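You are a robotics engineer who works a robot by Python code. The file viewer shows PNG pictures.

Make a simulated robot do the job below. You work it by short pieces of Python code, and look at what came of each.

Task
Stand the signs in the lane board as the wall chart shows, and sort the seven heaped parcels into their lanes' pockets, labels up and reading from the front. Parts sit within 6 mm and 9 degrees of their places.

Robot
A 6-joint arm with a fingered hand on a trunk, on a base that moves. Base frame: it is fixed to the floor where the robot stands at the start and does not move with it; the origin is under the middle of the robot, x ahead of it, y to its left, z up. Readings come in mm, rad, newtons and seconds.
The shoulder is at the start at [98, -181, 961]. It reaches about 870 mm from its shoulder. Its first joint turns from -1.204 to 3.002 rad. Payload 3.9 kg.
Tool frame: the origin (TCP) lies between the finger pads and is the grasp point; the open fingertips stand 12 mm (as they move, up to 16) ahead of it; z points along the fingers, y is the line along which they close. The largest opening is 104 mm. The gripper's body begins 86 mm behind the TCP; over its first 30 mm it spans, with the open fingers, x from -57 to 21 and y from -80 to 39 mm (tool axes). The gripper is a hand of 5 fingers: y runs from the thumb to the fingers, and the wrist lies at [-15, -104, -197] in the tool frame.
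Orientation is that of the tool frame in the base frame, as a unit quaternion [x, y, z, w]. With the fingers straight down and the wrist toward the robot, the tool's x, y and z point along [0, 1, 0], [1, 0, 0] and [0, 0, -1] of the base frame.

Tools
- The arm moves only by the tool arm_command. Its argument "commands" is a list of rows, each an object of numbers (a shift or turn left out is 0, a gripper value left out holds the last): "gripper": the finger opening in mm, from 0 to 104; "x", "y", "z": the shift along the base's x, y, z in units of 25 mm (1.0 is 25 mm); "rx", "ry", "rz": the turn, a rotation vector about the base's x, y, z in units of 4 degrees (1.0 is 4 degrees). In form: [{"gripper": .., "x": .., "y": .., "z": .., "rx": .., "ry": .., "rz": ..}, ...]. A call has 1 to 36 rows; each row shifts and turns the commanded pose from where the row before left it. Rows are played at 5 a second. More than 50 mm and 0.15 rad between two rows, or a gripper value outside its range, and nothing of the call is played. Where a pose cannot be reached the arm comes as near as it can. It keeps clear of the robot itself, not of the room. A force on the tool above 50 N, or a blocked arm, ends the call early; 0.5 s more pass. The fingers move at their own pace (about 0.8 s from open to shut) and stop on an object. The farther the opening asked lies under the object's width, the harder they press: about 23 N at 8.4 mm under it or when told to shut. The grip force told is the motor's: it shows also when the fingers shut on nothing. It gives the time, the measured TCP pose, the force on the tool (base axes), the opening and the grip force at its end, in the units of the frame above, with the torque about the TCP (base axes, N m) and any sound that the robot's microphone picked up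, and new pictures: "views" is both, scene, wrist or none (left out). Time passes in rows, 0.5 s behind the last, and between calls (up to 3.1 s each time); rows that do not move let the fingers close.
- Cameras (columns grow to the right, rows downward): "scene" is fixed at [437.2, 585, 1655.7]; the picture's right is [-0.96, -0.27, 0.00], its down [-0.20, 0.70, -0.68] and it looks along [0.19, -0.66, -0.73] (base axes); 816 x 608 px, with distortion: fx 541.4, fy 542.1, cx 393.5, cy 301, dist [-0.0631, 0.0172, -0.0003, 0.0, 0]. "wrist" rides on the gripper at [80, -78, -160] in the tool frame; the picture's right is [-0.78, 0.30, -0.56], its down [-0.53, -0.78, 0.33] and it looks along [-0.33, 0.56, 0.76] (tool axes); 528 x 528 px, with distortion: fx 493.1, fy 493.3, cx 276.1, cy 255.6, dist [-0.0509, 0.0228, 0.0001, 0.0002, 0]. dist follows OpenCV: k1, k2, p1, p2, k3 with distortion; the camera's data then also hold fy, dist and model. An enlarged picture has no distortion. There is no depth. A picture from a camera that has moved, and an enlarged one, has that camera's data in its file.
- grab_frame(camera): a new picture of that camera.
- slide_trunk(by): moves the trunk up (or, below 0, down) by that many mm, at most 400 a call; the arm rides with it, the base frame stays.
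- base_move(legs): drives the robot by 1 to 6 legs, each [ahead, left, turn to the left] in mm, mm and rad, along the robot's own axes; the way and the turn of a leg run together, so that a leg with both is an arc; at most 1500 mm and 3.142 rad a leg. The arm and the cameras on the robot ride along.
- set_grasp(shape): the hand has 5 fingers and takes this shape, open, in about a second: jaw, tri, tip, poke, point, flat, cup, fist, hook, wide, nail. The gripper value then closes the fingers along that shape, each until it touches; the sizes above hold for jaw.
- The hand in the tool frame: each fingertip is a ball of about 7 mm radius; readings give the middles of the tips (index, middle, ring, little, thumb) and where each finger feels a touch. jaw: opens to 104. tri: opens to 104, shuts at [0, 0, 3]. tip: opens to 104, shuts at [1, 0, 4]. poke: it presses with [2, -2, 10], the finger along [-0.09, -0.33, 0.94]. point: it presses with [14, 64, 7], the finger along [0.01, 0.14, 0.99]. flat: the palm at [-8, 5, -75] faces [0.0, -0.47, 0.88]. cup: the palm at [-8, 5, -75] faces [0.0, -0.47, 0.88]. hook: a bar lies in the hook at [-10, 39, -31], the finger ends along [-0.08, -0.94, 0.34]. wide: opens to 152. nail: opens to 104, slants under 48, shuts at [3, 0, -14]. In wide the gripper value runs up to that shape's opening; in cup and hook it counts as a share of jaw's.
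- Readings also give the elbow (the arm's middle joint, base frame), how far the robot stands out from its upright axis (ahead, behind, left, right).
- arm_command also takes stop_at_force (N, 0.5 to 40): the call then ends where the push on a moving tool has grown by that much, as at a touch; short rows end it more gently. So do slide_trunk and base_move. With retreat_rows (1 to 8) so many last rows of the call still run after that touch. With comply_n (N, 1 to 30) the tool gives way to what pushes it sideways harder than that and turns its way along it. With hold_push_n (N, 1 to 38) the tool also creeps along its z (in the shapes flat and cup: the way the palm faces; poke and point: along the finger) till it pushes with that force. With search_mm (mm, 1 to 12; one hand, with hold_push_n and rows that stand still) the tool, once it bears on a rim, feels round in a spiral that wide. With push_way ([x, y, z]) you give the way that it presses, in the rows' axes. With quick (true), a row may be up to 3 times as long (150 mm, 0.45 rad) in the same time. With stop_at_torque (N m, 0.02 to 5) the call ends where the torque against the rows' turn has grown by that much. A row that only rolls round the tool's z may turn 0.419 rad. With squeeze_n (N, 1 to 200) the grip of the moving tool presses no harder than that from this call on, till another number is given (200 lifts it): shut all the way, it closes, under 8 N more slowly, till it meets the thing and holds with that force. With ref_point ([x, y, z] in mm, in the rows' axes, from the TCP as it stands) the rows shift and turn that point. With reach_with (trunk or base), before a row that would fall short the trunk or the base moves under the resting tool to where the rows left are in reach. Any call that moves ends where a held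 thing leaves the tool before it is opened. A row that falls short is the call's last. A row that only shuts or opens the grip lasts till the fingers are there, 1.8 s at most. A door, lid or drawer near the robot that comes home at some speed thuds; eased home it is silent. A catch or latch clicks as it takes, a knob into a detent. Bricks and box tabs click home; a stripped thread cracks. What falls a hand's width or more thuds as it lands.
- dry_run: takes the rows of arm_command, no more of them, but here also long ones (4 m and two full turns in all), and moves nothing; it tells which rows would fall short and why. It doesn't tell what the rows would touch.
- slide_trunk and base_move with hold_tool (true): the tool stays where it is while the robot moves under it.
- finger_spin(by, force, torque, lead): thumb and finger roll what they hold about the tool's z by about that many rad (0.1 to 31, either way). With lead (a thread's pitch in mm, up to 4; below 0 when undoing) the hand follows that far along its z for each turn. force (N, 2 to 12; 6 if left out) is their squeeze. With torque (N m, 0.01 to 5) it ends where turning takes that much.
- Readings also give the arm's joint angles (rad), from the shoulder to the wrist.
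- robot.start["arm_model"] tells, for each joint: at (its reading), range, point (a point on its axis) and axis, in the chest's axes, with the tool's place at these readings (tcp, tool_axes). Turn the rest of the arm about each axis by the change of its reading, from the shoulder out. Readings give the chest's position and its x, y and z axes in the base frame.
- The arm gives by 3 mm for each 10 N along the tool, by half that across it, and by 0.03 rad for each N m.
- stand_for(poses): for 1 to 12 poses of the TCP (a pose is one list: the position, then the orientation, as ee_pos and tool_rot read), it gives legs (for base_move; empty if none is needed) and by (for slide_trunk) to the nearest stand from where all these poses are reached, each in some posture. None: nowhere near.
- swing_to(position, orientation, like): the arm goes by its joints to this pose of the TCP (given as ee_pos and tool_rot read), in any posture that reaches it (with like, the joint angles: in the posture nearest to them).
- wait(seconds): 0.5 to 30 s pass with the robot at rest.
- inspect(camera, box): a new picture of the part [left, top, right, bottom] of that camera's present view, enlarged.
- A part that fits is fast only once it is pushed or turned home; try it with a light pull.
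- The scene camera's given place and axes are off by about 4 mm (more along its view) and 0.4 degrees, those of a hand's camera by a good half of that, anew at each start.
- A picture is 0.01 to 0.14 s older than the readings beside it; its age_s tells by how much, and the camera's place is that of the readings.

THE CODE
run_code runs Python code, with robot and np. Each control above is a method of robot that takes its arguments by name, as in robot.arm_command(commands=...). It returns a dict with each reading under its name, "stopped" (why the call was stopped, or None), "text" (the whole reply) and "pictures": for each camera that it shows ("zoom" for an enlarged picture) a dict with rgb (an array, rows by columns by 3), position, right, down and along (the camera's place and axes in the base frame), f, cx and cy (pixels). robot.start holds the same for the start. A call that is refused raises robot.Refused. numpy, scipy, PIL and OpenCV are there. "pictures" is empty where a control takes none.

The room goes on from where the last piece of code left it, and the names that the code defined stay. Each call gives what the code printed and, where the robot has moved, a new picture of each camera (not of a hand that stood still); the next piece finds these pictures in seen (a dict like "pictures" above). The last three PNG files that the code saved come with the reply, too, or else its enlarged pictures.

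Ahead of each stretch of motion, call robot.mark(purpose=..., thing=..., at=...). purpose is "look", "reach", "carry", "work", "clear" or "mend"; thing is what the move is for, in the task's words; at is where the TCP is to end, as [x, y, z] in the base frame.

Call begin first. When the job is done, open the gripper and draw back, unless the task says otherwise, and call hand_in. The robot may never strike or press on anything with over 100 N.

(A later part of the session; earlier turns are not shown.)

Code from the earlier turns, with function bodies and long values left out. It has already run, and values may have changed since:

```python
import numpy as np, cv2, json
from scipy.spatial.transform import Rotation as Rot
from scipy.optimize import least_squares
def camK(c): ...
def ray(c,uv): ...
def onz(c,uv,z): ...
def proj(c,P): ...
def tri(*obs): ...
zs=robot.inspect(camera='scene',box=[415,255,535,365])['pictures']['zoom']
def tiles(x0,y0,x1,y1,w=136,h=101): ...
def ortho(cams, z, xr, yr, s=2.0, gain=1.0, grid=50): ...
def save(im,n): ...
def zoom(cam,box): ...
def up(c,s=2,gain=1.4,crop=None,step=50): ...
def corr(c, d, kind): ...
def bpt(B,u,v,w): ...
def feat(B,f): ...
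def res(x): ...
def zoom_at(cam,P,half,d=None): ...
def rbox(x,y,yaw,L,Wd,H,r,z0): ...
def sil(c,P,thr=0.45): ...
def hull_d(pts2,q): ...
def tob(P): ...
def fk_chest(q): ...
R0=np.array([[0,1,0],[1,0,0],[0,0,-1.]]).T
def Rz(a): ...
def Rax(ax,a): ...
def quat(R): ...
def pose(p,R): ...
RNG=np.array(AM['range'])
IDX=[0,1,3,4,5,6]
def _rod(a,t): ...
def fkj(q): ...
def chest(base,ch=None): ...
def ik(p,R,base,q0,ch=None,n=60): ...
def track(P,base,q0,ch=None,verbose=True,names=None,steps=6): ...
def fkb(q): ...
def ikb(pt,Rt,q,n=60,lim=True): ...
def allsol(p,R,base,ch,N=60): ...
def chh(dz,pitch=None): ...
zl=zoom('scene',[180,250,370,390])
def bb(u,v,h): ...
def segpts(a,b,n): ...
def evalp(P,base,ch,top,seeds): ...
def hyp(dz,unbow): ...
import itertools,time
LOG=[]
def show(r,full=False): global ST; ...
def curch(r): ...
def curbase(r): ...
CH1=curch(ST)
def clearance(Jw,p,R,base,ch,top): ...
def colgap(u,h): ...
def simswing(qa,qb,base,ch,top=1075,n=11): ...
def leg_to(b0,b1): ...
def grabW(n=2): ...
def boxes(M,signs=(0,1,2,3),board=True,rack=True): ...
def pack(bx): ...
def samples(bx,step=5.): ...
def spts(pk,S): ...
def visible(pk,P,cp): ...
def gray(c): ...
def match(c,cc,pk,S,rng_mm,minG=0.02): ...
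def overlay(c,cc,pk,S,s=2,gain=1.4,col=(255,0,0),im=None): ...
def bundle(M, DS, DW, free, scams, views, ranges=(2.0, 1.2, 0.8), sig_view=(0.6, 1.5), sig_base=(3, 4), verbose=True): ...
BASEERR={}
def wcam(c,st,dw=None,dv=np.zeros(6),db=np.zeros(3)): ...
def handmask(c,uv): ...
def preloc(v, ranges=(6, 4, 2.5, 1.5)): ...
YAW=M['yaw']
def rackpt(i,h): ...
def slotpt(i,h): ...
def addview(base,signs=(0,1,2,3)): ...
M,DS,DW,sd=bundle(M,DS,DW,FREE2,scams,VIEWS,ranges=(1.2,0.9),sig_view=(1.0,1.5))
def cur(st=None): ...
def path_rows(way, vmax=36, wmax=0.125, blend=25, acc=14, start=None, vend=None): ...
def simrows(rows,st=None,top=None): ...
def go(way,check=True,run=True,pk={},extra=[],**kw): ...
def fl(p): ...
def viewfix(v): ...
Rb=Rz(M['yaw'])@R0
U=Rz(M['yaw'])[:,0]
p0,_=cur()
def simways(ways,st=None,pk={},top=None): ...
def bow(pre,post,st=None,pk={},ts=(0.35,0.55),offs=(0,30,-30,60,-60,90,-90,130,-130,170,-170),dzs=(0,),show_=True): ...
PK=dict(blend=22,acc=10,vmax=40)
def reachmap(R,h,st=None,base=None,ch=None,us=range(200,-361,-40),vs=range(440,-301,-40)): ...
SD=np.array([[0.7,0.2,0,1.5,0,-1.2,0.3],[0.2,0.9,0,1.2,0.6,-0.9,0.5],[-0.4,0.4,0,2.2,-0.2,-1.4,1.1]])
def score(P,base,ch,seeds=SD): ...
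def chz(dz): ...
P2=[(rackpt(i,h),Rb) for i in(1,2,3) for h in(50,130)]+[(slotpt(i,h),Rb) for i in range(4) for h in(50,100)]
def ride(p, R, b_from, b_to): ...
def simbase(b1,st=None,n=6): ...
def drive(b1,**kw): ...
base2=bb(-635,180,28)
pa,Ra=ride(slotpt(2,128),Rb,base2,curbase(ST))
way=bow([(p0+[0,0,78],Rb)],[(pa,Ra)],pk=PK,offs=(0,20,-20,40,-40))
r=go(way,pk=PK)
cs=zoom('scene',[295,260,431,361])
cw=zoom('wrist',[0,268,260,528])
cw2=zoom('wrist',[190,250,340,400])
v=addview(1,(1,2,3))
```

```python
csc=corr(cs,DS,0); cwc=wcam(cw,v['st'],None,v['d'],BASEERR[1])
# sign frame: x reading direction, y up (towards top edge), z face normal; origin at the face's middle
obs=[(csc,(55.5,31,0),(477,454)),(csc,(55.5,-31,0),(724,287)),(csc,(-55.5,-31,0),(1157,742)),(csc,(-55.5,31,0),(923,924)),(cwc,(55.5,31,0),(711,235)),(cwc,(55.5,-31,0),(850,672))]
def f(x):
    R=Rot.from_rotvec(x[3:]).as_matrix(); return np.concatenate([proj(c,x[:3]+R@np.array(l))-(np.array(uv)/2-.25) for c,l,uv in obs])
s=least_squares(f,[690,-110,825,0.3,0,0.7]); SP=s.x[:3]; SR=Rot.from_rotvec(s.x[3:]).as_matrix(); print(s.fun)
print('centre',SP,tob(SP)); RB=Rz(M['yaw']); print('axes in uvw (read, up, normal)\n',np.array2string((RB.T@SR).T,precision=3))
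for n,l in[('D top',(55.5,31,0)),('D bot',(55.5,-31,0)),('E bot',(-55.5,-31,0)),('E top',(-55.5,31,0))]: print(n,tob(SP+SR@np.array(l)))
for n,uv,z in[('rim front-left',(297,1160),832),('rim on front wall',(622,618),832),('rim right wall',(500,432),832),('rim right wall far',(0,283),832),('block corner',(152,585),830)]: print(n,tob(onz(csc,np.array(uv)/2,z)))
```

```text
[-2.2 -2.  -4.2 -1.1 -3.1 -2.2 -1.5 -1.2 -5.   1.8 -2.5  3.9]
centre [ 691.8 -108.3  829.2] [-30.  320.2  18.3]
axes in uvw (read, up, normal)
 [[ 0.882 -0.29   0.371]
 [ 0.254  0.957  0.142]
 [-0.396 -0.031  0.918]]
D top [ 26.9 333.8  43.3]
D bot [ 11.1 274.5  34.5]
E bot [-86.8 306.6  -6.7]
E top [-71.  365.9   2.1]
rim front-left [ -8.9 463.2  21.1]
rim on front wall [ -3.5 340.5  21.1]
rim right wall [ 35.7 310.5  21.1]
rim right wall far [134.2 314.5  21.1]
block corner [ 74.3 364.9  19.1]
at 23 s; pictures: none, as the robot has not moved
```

```python
z2=zoom('scene',[415,255,535,365]); zl2=zoom('scene',[180,250,370,390])
def blend(a,b):
    ga=a['rgb'].astype(float).mean(2); gb=b['rgb'].astype(float).mean(2); gb*=np.median(ga)/np.median(gb)
    return np.clip(np.dstack([ga,gb,gb])*1.5,0,255).astype(np.uint8)
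save(np.hstack([blend(zs,z2),blend(zl,zl2)[:zs['rgb'].shape[0]]]) if zs['rgb'].shape[0]<=606 else blend(zs,z2),'a.png')
for l in LOG[-3:]: print(l['t'],l['fingertips'])
```

```text
17.6 [[9.1, 16.1, 3.6], [-8.2, 16.4, 3.8], [-25.0, -6.8, -55.5], [-35.9, -8.8, -62.2], [-0.7, -18.4, 2.4]]
18.6 [[10.6, 5.9, 5.2], [-7.8, 6.5, 5.8], [-25.0, -6.8, -56.1], [-35.8, -8.0, -60.7], [-0.1, -9.4, 4.4]]
22.6 [[9.0, 3.0, 4.5], [-9.1, 4.8, 2.3], [-24.5, -4.2, -66.3], [-36.9, -5.7, -71.1], [0.3, -1.3, 1.1]]
at 23 s; pictures: a.png
```

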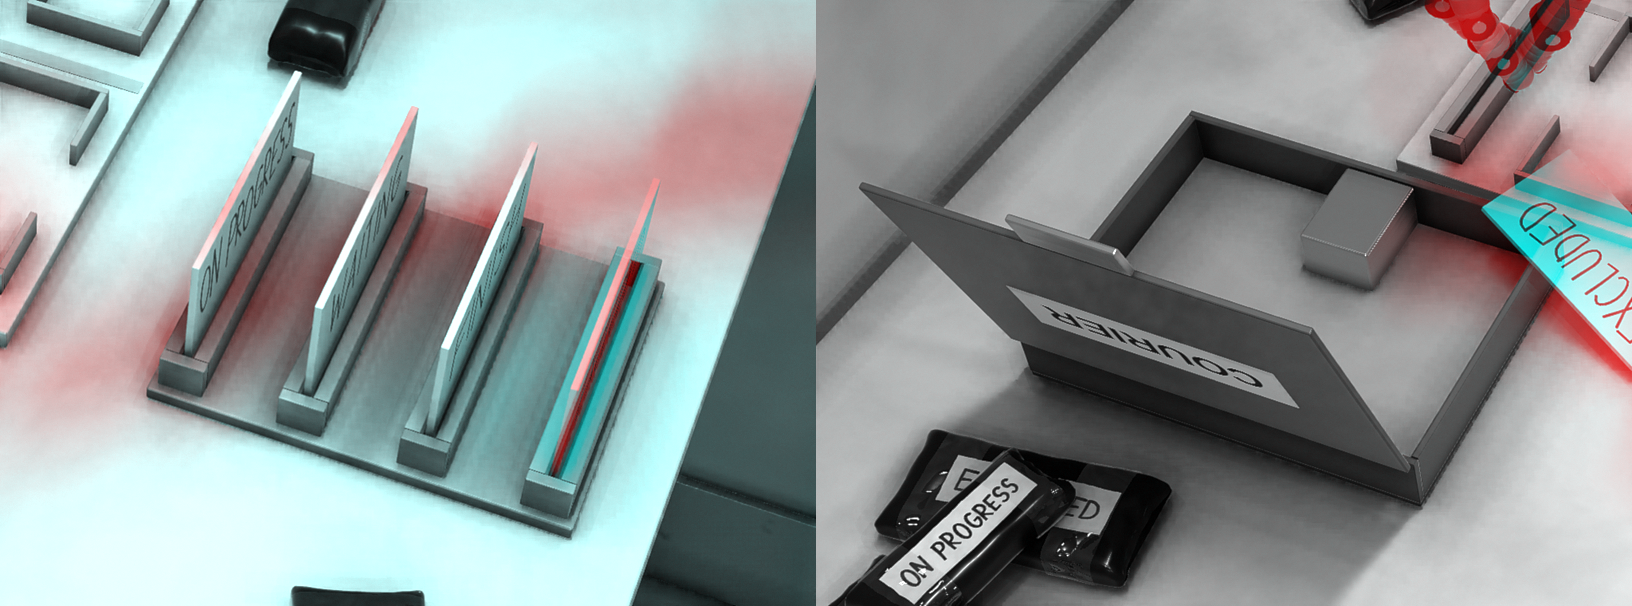

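```python
FX=np.array([1.5,1.5,-1.3])
tgt=rackpt(1,38)+FX+0.7*U
robot.mark(purpose='reach',thing='FINISH sign',at=fl(tgt))
way=bow([],[(tgt+[0,0,58],Rb,17),(tgt,Rb,17)],pk=PK,offs=(0,20,-20,40,-40))
r=go(way,pk=PK)
print(r['fingertips'],tgt)
v=addview(1,(1,2,3)); print(viewfix(v), 'err',RB.T@(rackpt(1,38)+viewfix(v)+0.7*U-cur()[0]))
c=zoom_at('scene',tgt,68); save(up(c,1,1.5,step=0),'a.png')
```

```text
bow (0.55, 0, 0) [ 0.    0.22 72.97 81.08  0.18 12.  ] [-0.45  0.39  0.    2.15 -0.25 -1.39  1.19]
sim: n 12 err 0.0 margin 0.22 self 73 room 81 dq 0.18 q [-0.45  0.39  0.    2.15 -0.25 -1.39  1.19]
t 26.0 stop None | p [445.8, -168.3, 846.6] F [0.2, -0.8, -0.4] w 17.4 ff 0.1 q [-0.46  0.39  0.    2.16 -0.24 -1.4   1.18]
    joints allow a turn about the tool's z of: [0.873, -0.873]
[[8.8, 15.9, 4.3], [-9.1, 14.6, 4.0], [-24.6, -6.9, -55.2], [-36.7, -9.3, -62.4], [0.2, -17.5, 3.1]] [ 445.7 -168.4  844.9]
(array([-0.9, -0.3,  0.9,  1.5,  1.1,  0.5]), 698, np.float64(0.16943143040965752))
[ 1.8  1.6 -0.9] err [ 0.2  0.  -1.4]
at 26 s; pictures: scene, wrist, a.png
```

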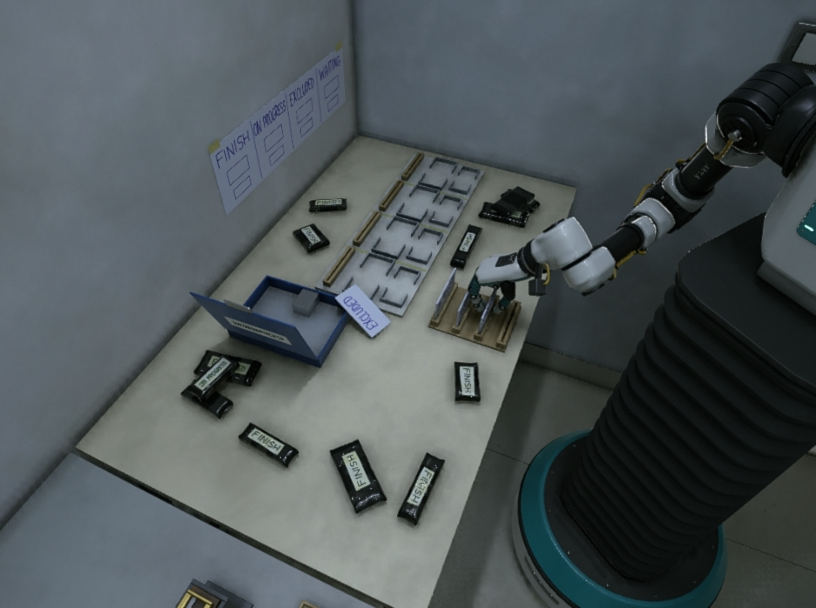

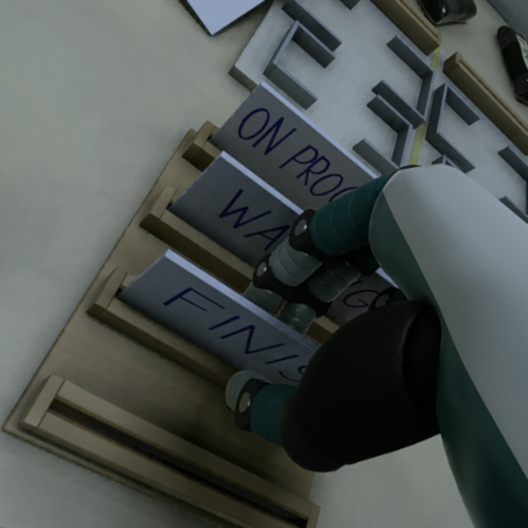

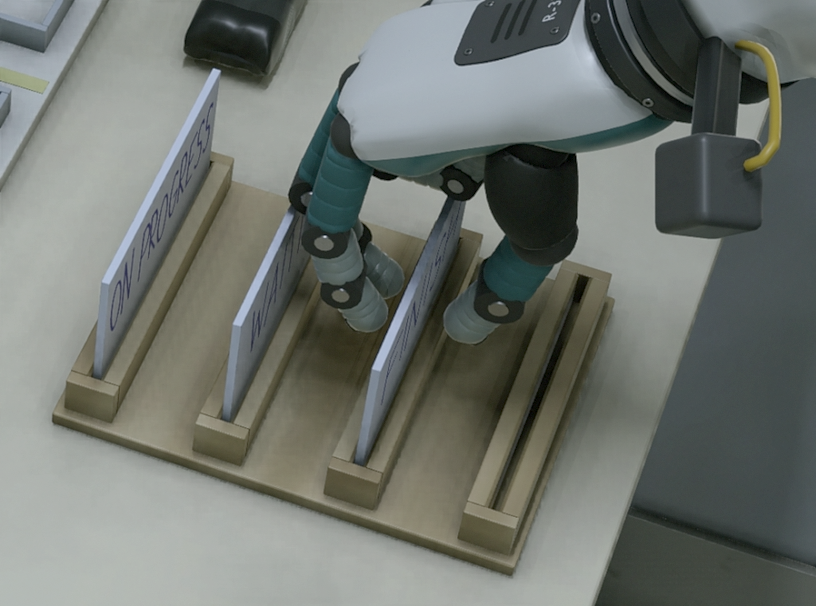

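```python
def fitbox(cams,c0,R0_,half,others=[],ranges=(3,2,1.2,0.8),prior=(3,60),mask=True):
    x=np.zeros(6); mk=lambda x:[(c0+x[:3],np.array(half,float),Rot.from_rotvec(x[3:]*1e-3).as_matrix()@R0_,'sign')]
    S=samples(mk(x),3.)
    for rg in ranges:
        pk=pack(mk(x)+others); ms=[]
        for c,cc,isw in cams:
            a=match(c,cc,pk,S,rg,minG=0.025)
            if a is None or len(a[0])==0: continue
            if isw and mask: keep=~handmask2(c,a[1]); a=tuple(t[keep] for t in a)
            if len(a[0]): ms.append((cc,a))
        def f(x):
            P=spts(pack(mk(x)),S)[0]; e=np.concatenate([((proj(cc,P[k])-uv)*n).sum(1)*mm/(rg/4) for cc,(k,uv,n,mm) in ms])
            return np.r_[np.sign(e)*np.sqrt(np.log1p(e*e))*0.5,x/np.repeat(prior,3)]
        s=least_squares(f,x,max_nfev=20); x=s.x
    b=mk(x)[0]; return b[0],b[2],(len(s.fun),round(float(np.std(s.fun)/.5*rg/4),2)),S
HP2=np.array([[232,300],[280,245],[330,205],[400,160],[450,158],[528,215],[528,528],[440,528],[430,440],[300,450],[222,395],[225,330]],np.float32)
def handmask2(c,uv):
    p=np.c_[(uv[:,0]-c['cx'])/c['f']*493+276,(uv[:,1]-c['cy'])/c['f']*493+255.6]
    return np.array([cv2.pointPolygonTest(HP2,(float(a),float(b)),True)>-2 for a,b in p],bool)
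SHALF=[1.46,55.6,30.9]
def truetcp(v):
    p,R=cur(v['st']); db=BASEERR.get(v['base'],np.zeros(3)); return p-viewfix(v),Rz(np.degrees(db[2]*1e-3))@Rot.from_rotvec(v['d'][3:]*1e-3).as_matrix()@R
def signfit(v,guess,signs=(),R=None,ranges=(4,2.5,1.5,0.9),pic='a.png'):
    p,Rt=truetcp(v); c0=p+Rt@np.array(guess,float); R=Rt@R0.T if R is None else R
    cs=zoom_at('scene',c0,68); cw=zoom('wrist',[30,220,330,520]); db=BASEERR.get(v['base'],np.zeros(3))
    cams=[(cs,corr(cs,DS,0),0),(cw,wcam(cw,v['st'],None,v['d'],db),1)]; oth=boxes(M,signs)
    c,Rs,q,S=fitbox(cams,c0,R,SHALF,oth,ranges); pk=pack([(c,np.array(SHALF),Rs,'')]+oth)
    if pic:
        a=overlay(cs,cams[0][1],pk,S,1); b=overlay(cw,cams[1][1],pk,S,1); save(np.hstack([a,np.pad(b,((0,a.shape[0]-b.shape[0]),(0,0),(0,0)))]),pic)
    print('sign in tool',Rt.T@(c-p),'tilt about u,v,w (deg)',np.degrees(RB.T@Rot.from_matrix(Rs@RB.T).as_rotvec()),'uvw',tob(c),q); return c,Rs
robot.mark(purpose='carry',thing='FINISH sign',at=fl(slotpt(0,38)))
r=show(robot.arm_command(commands=[dict(gripper=0),dict(gripper=0),dict(z=0.2),dict(z=0.2)],squeeze_n=6)); print(r['fingertips'])
v=addview(1,(2,3)); c,Rs=signfit(v,[0,-0.8,8],(2,3))
r=show(robot.wait(seconds=2)); print(r['fingertips'])
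v=addview(1,(2,3)); c,Rs=signfit(v,[0,-0.8,8],(2,3),pic='b.png')
```

```text
t 28.0 stop None | p [445.1, -168.8, 854.7] F [1.3, 0.0, -0.8] w 0.0 ff 5.9 q [-0.46  0.41  0.    2.19 -0.23 -1.43  1.19]
    touch: [[8.1, 1.5, 3.8], [-8.6, 1.0, 4.2], -, -, [-0.2, -2.1, 3.2]]
    joints allow a turn about the tool's z of: [0.873, -0.698]
[[7.6, 6.4, 3.8], [-9.5, 5.8, 3.8], [-24.9, -7.7, -61.7], [-36.5, -7.1, -66.1], [-0.4, -8.3, 2.8]]
(array([-1.5, -1.2,  2.2, -0.4,  0. , -0.7]), 692, np.float64(0.16710140317775707))
sign in tool [ 0.3 -0.9 12.2] tilt about u,v,w (deg) [1.8 2.3 0.5] uvw [-268.3  222.3   33.8] (141, 0.24)
t 30.0 stop None | p [444.6, -169.6, 856.6] F [-0.1, -0.1, -0.2] w 0.0 ff 6.4 q [-0.46  0.41  0.    2.19 -0.23 -1.43  1.19]
    mean force: [0.34, -0.17, -0.16]
    touch: [[8.9, 0.8, 3.8], [-9.1, 0.2, 4.9], -, -, [-0.5, -2.8, 3.1]]
[[9.7, 6.1, 3.3], [-8.6, 5.4, 3.8], [-25.4, -4.3, -66.9], [-37.3, -6.1, -69.5], [-1.0, -7.3, 2.9]]
(array([-1.4, -0.5,  1.7, -0.5,  0.6, -0.4]), 681, np.float64(0.16273549008555704))
sign in tool [-0.  -0.5 10.7] tilt about u,v,w (deg) [ 2.8  0.7 -0. ] uvw [-268.3  221.7   36.8] (153, 0.23)
at 30 s; pictures: scene, wrist, a.png, b.png
```

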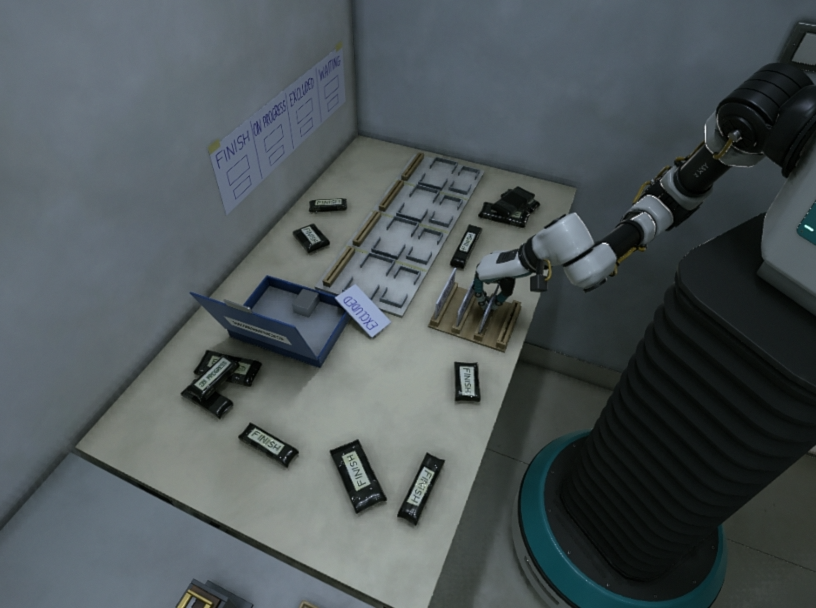

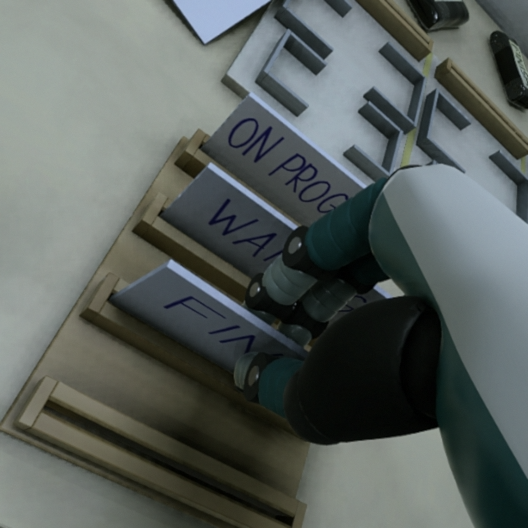

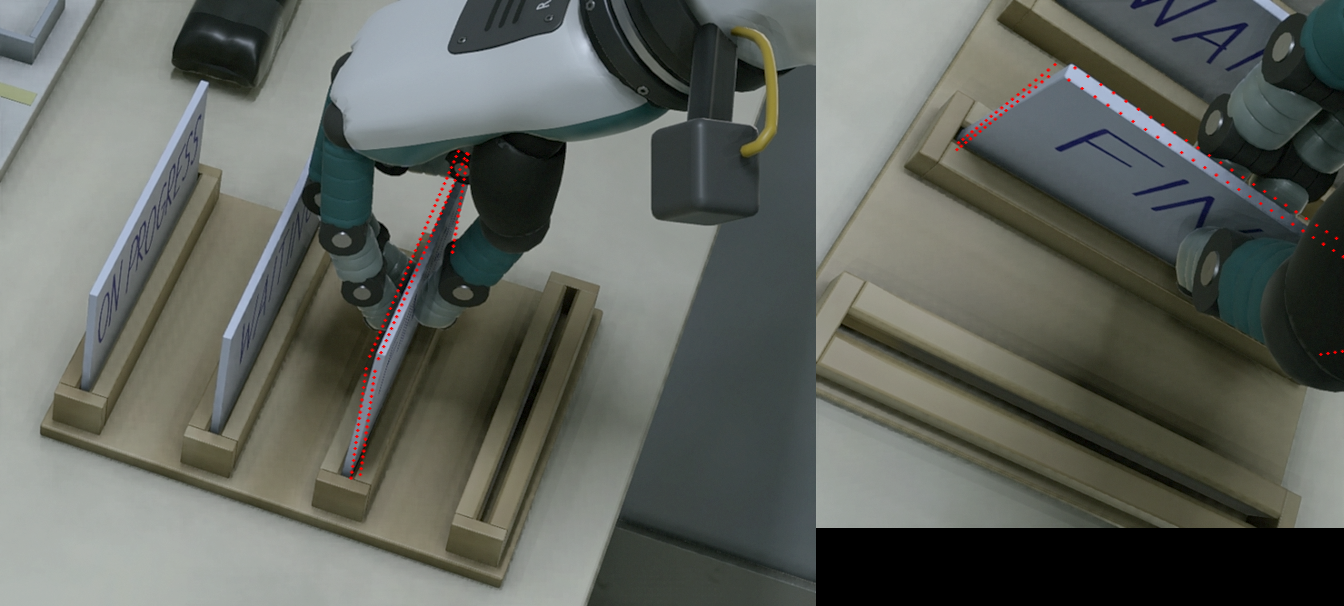

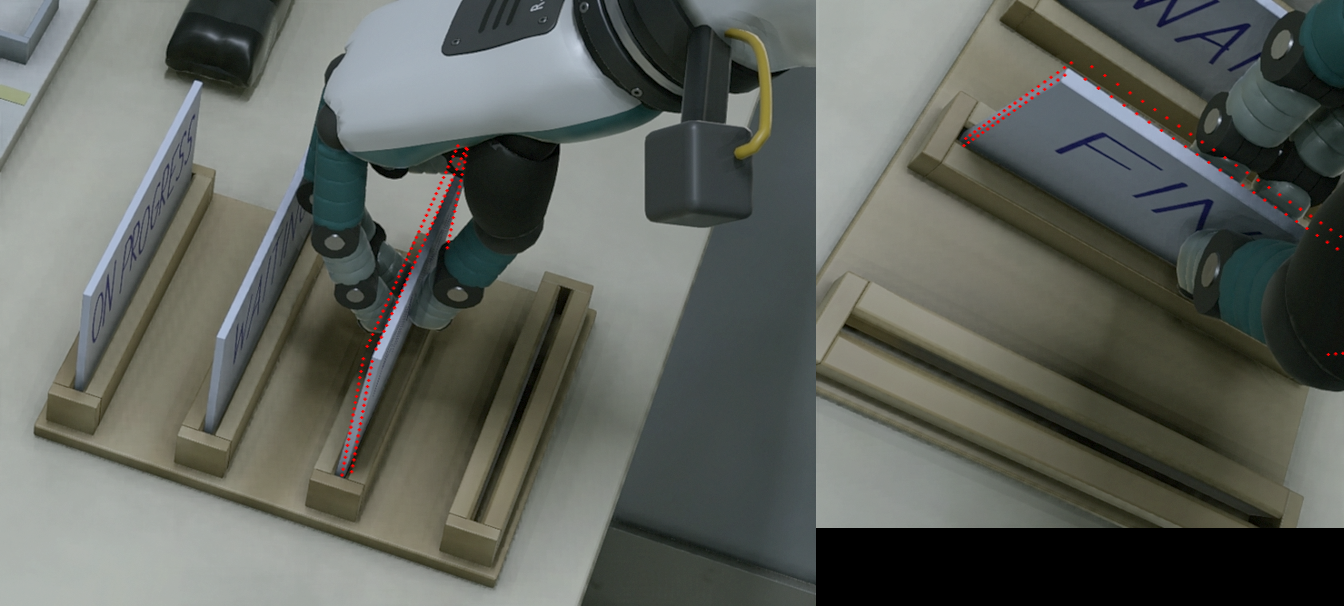

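```python
p,Rt=truetcp(v); corner=p+Rt@[55.6,-0.8,-22]
cs=zoom_at('scene',corner-[0,0,20],68); cw=zoom('wrist',[90,230,240,380])
u_,v_=proj(corr(cs,DS,0),corner-[0,0,20]).astype(int); print(proj(corr(cs,DS,0),corner),proj(wcam(cw,v['st'],None,v['d'],BASEERR[1]),corner))
save(up(cs,4,1.5,crop=(u_-100,v_-130,u_+100,v_+130),step=20),'a.png'); save(up(cw,2,1.5),'b.png')
```

```text
[418.  263.7] [277.  96.]
at 30 s; pictures: a.png, b.png
```

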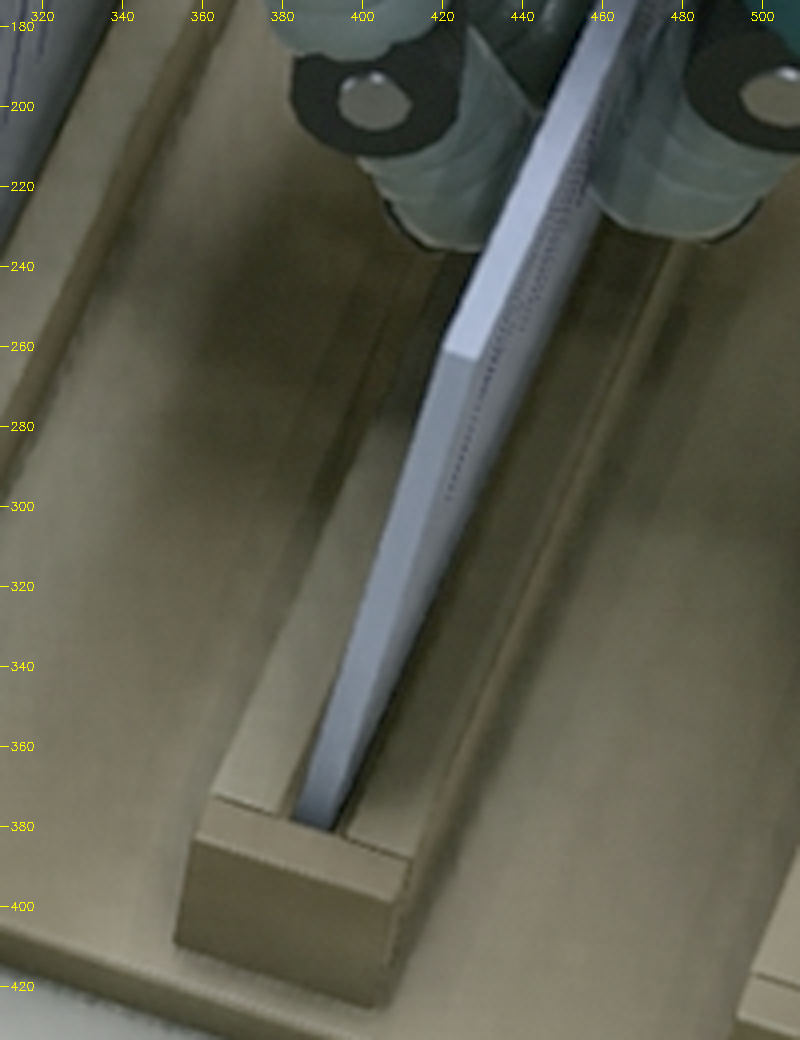

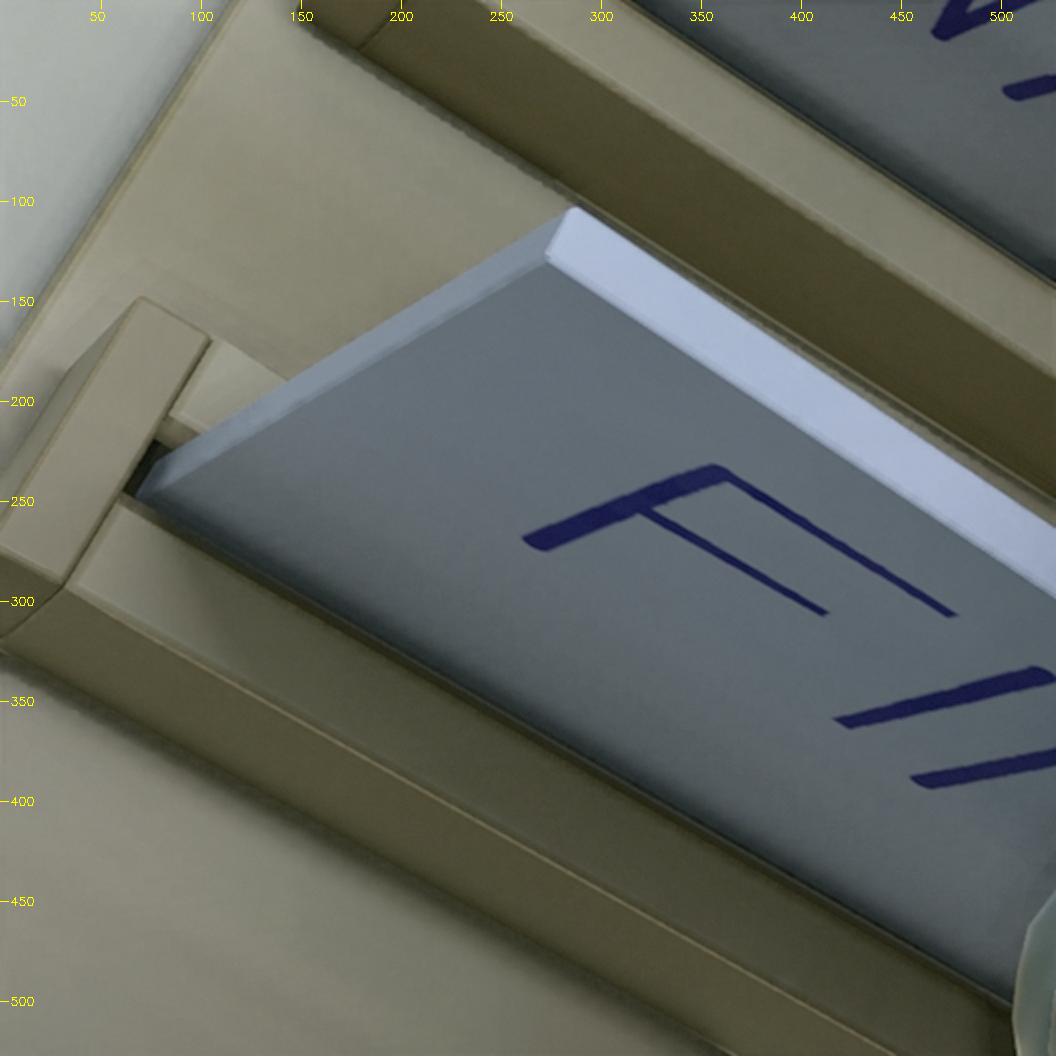

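```python
cA=corr(cs,DS,0); cB=wcam(cw,v['st'],None,v['d'],BASEERR[1])
for a,b in[((420.3,261),(286.8,102.8)),((429,263.5),(271.8,128.3))]:
    X,e=tri((cA,a),(cB,b)); print(tob(X),e,'tool',Rt.T@(X-p))
print(tob(p), tob(rackpt(1,62)))
```

```text
[-269.3  276.4   70. ] [0.0, 0.0] tool [ 54.7  -1.2 -22.6]
[-272.3  276.5   70.2] [0.0, 0.0] tool [ 54.8  -4.1 -22.7]
[-267.7  221.7   47.4] [-266.7  223.5   59.3]
at 30 s; pictures: none, as the robot has not moved
```

```python
p0,_=cur(); above=slotpt(0,63)+FX+[0,1,0]-1.2*U
way=bow([(p0+[0,0,70],Rb),(p0+[0,0,72]+110*U,Rb)],[(above+[0,0,28],Rb),(above,Rb)],pk=PK,offs=(0,20,-20))
r=go(way,pk=PK); print(r['fingertips'])
v=addview(1,(2,3)); print(viewfix(v))
p,Rt=truetcp(v); corner=p+Rt@[55.6,-0.8,8]
cs=zoom_at('scene',p+[0,0,-15],68); cw=zoom('wrist',[60,220,330,490])
save(up(cs,2,1.5),'a.png'); save(up(cw,2,1.5),'b.png')
```

```text
bow (0.55, 0, 0) [  0.     0.16  89.35 102.7    0.26  14.  ] [ 0.53  0.69  0.    0.84  0.22 -0.95  0.64]
sim: n 14 err 0.0 margin 0.16 self 89 room 103 dq 0.26 q [ 0.53  0.69  0.    0.84  0.22 -0.95  0.64]
t 33.8 stop None | p [787.4, -223.5, 871.3] F [-0.6, -0.4, -0.6] w 0.0 ff 6.1 q [ 0.5   0.7   0.    0.89  0.21 -0.97  0.67]
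    touch: [[8.2, 1.6, 4.5], [-8.6, -0.2, 4.2], -, -, [-0.8, -1.9, 3.6]]
    joints allow a turn about the tool's z of: [0.698, -0.698]
[[8.8, 8.1, 3.4], [-9.2, 2.9, 4.2], [-25.4, -4.3, -66.9], [-37.3, -6.1, -69.5], [-1.0, -7.3, 2.9]]
(array([-0.7, -1.3,  1.9, -0.2, -0. ,  0.4]), 78, np.float64(0.2300208218866179))
[ 1.5  2.5 -1.9]
at 34 s; pictures: scene, wrist, a.png, b.png
```

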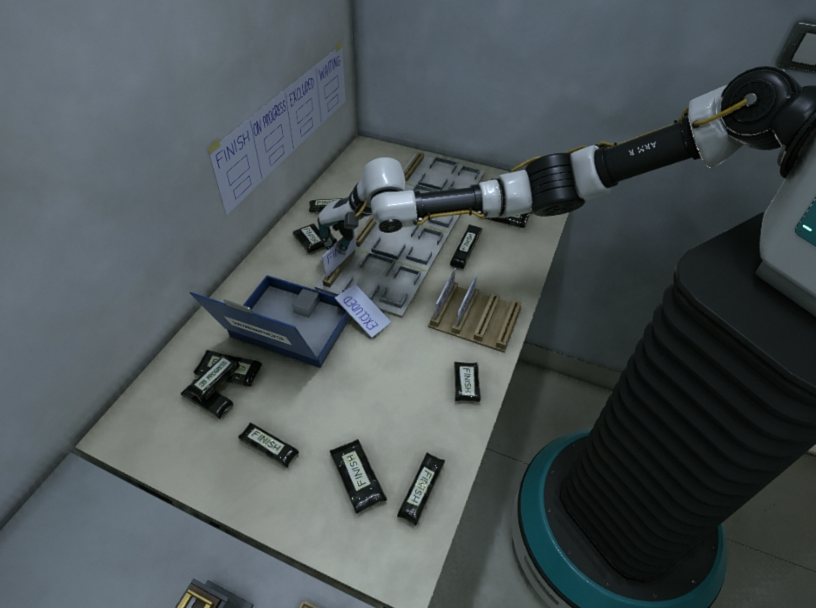

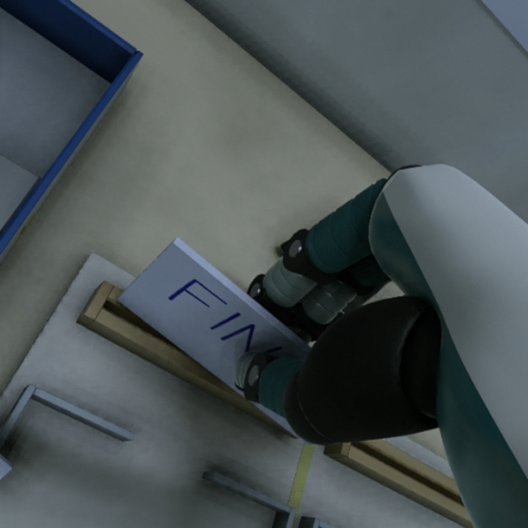

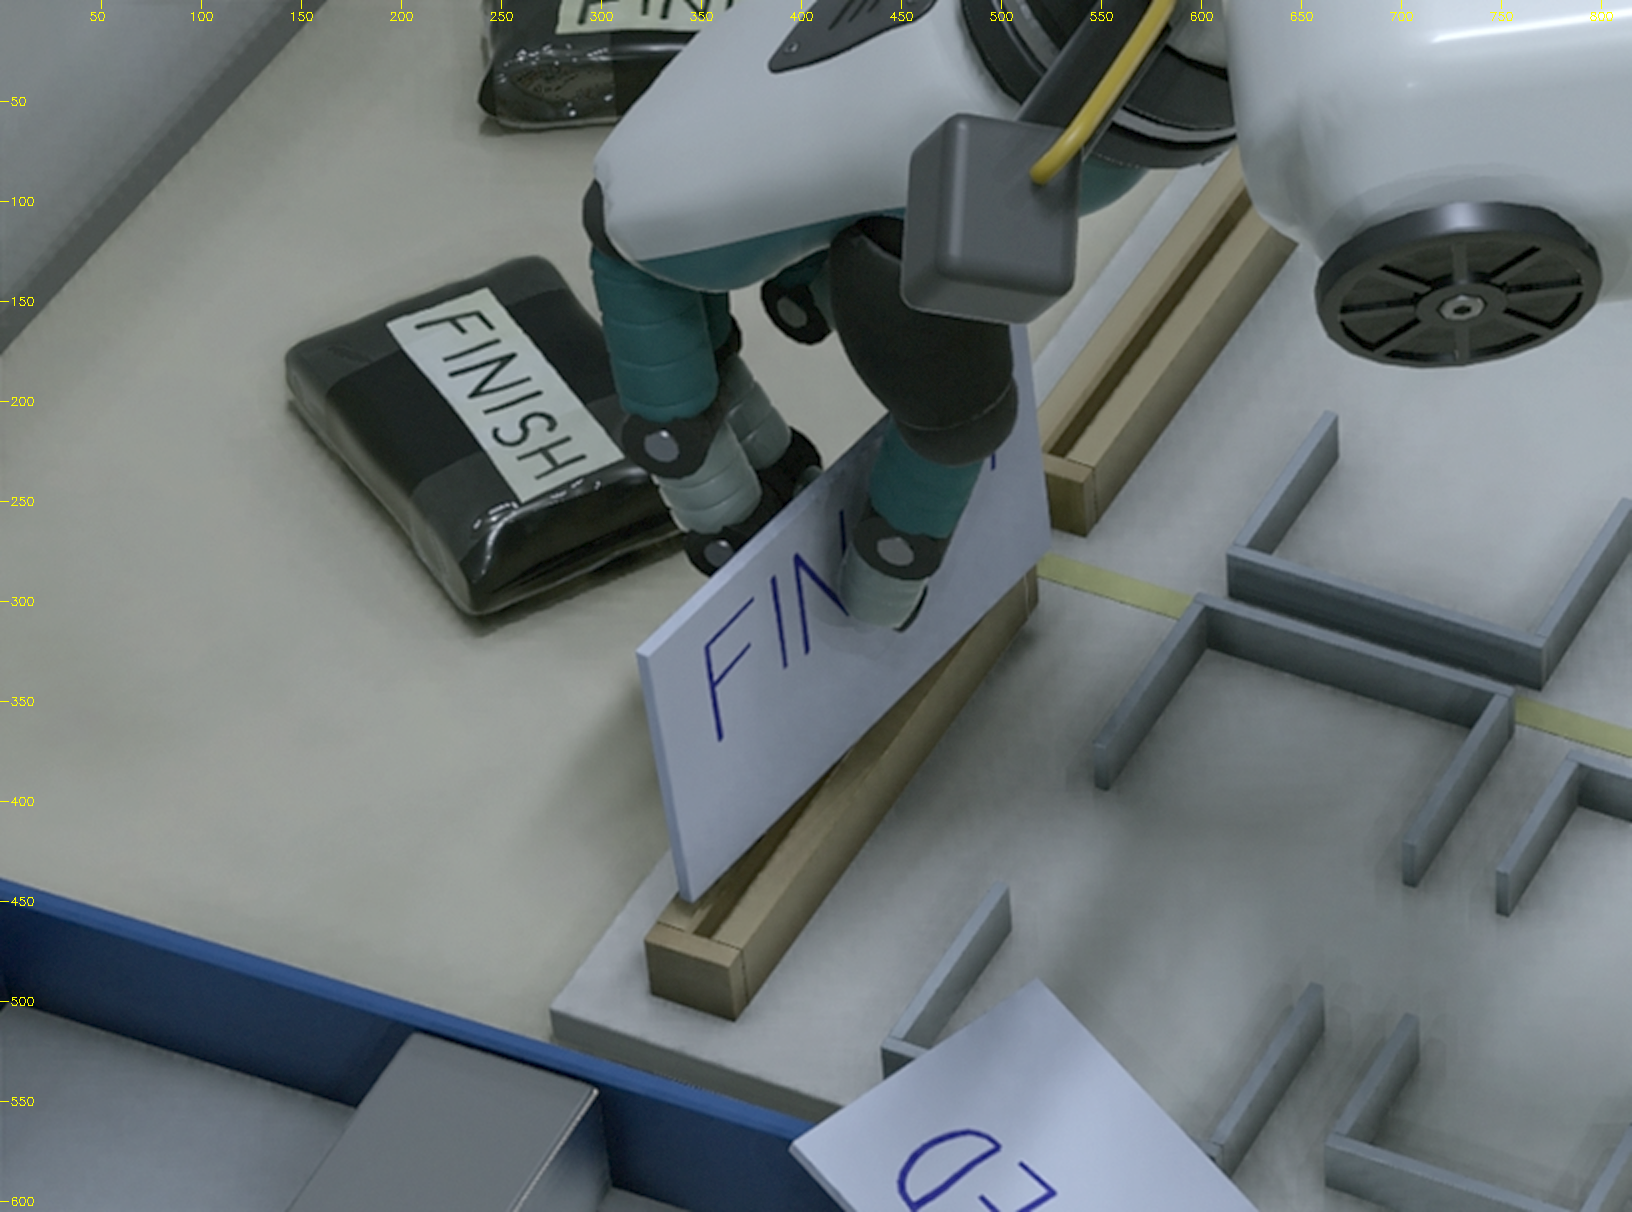

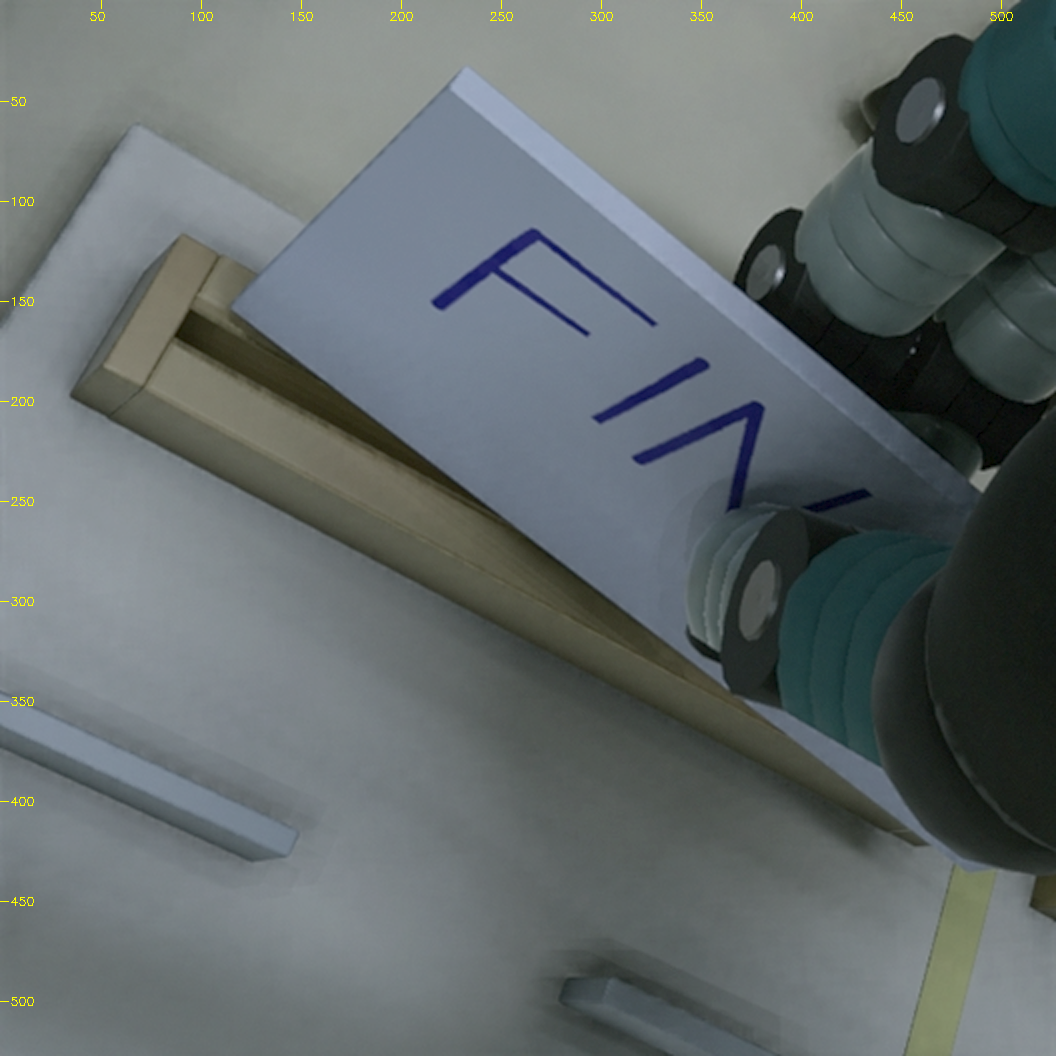

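```python
def hm(c,uv,poly):
    p=np.c_[(uv[:,0]-c['cx'])/c['f']*493+276,(uv[:,1]-c['cy'])/c['f']*493+255.6]
    return np.array([cv2.pointPolygonTest(poly,(float(a),float(b)),True)>-2 for a,b in p],bool)
def locate(v,ranges=(2.5,1.5,1.0),occl=[],poly=HP2,extra=[]):
    bx=boxes(M,tuple(v.get('signs',())))+extra; S=samples(bx,3.); pk=pack(bx+occl); P=spts(pk,S)[0]; d=v.get('d',np.array([-0.8,-0.8,1.5,0,0,0])); db=BASEERR.get(v['base'],np.zeros(3)); d0=np.zeros(6)
    for rg in ranges:
        ms=[]
        for c in v['cams']:
            a=match(c,wcam(c,v['st'],None,d,db),pk,S,rg)
            if a is None or len(a[0])<3: continue
            keep=~hm(c,a[1],poly); ms.append((c,tuple(t[keep] for t in a)))
        def f(d):
            e=np.concatenate([((proj(wcam(c,v['st'],None,d,db),P[k])-uv)*n).sum(1)*mm/(rg/4) for c,(k,uv,n,mm) in ms if len(k)])
            return np.r_[np.sign(e)*np.sqrt(np.log1p(e*e))*0.5,d/np.array([3,3,3,2,2,3])]
        s=least_squares(f,d,max_nfev=15); d=s.x
    v['d']=d; print('view',d,len(s.fun),round(np.std(s.fun)/.5*rg/4,2)); return d
def vc(c,v): return wcam(c,v['st'],None,v['d'],BASEERR.get(v['base'],np.zeros(3)))
def cornerfit(obs,c0,R0_):
    def f(x):
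        R=Rot.from_rotvec(x[3:]).as_matrix()@R0_; return np.concatenate([proj(c,x[:3]+R@(np.array(l)*SHALF))-(np.array(uv)/2-.25) for c,l,uv in obs])
    s=least_squares(f,np.r_[c0,0,0,0]); print('corner res',s.fun); return s.x[:3],Rot.from_rotvec(s.x[3:]).as_matrix()@R0_
def report(c,Rs,v,slot):
    p,Rt=truetcp(v); print('sign in tool',Rt.T@(c-p),'tilt uvw',np.degrees(RB.T@Rot.from_matrix(Rs@RB.T).as_rotvec()))
    for s in(1,-1): print('  bottom corner',s,'rel. slot mouth (u,v,w)',RB.T@(c+Rs@[0,s*SHALF[1],-SHALF[2]]-slotpt(slot,M['hh']))-[0,s*SHALF[1],0])
c0=p+Rt@[0,-0.8,8]; locate(v,occl=[(c0,np.array([2.5,57,32]),Rz(-10)@RB,'')])
cA=corr(cs,DS,0); cB=vc(cw,v)
c,Rs=cornerfit([(cA,(1,1,1),(637,651)),(cA,(-1,1,1),(650,657)),(cA,(-1,1,-1),(692,903)),(cA,(1,1,-1),(680,899)),(cA,(-1,-1,-1),(1051,535)),(cB,(1,1,1),(466,66)),(cB,(-1,1,1),(449,91)),(cB,(-1,1,-1),(233,308))],c0,RB)
report(c,Rs,v,0)
c,Rs=signfit(v,truetcp(v)[1].T@(c-truetcp(v)[0]),(),Rs,ranges=(1.2,0.8)); report(c,Rs,v,0)
```

```text
view [-0.9 -1.1  3.6 -1.   0.2  2.7] 195 0.21
corner res [-6.2 -3.3 -6.2 -3.3 -3.3 -3.  -3.6 -4.1 -0.7  1.4 -1.5  3.8 -2.2  2.3 -2.   5.2]
sign in tool [-1.8 -3.2 11.1] tilt uvw [ -2.2   1.6 -10.1]
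  bottom corner 1 rel. slot mouth (u,v,w) [ 5.4 -2.4  4.5]
  bottom corner -1 rel. slot mouth (u,v,w) [-13.9  -0.6   9.1]
sign in tool [-1.  -3.5 10.1] tilt about u,v,w (deg) [ -2.2   1.6 -10.8] uvw [ 76.3 216.3  54. ] (161, 0.16)
sign in tool [-1.  -3.5 10.1] tilt uvw [ -2.2   1.6 -10.8]
  bottom corner 1 rel. slot mouth (u,v,w) [ 5.8 -1.7  5.7]
  bottom corner -1 rel. slot mouth (u,v,w) [-15.    0.3  10.1]
at 34 s; pictures: a.png
```

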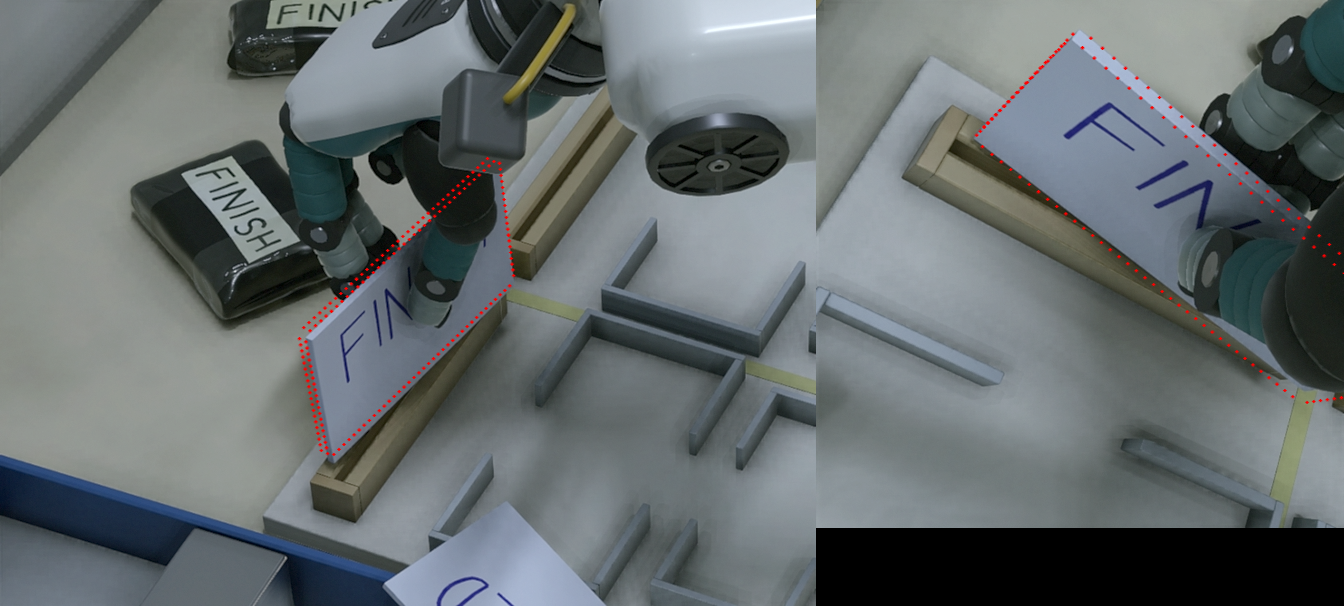

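```python
h=lambda uv:np.array(uv)/2-.25
for n,a,b in[('top back',(637,651),(466,66)),('top front',(650,657),(449,91)),('bottom front',(692,903),(233,308)),('bottom right',(1051,535),(970,869)),('holder',(644,937),(182,235)),('board',(550,1009),(136,125))]:
    X,e=tri((cA,h(a)),(cB,h(b))); print(n,tob(X),e)
print(tob(feat(M,('H',0,1,1,1))),tob(feat(M,('B',1,1,1))))
cw_=zoom('wrist',[60,220,330,490]); save(blend(cw,cw_),'b.png')
bx=boxes(M,()); save(np.hstack([overlay(cs,cA,pack(bx),samples(bx),1),np.pad(overlay(cw,cB,pack(bx),samples(bx),1),((0,78),(0,0),(0,0)))]),'a.png')
```

```text
top back [ 87.4 271.4  82. ] [1.5, 1.5]
top front [ 84.7 271.6  81.6] [1.5, 1.5]
bottom front [ 84.2 269.2  18.6] [1.4, 1.4]
bottom right [ 68.1 155.6  19.8] [1.3, 1.3]
holder [ 89.8 277.6  15.5] [1.4, 1.4]
board [105.8 287.4  -0.5] [1.6, 1.6]
[ 88.7 277.9  15.2] [104.2 287.8   0. ]
at 34 s; pictures: b.png, a.png
```

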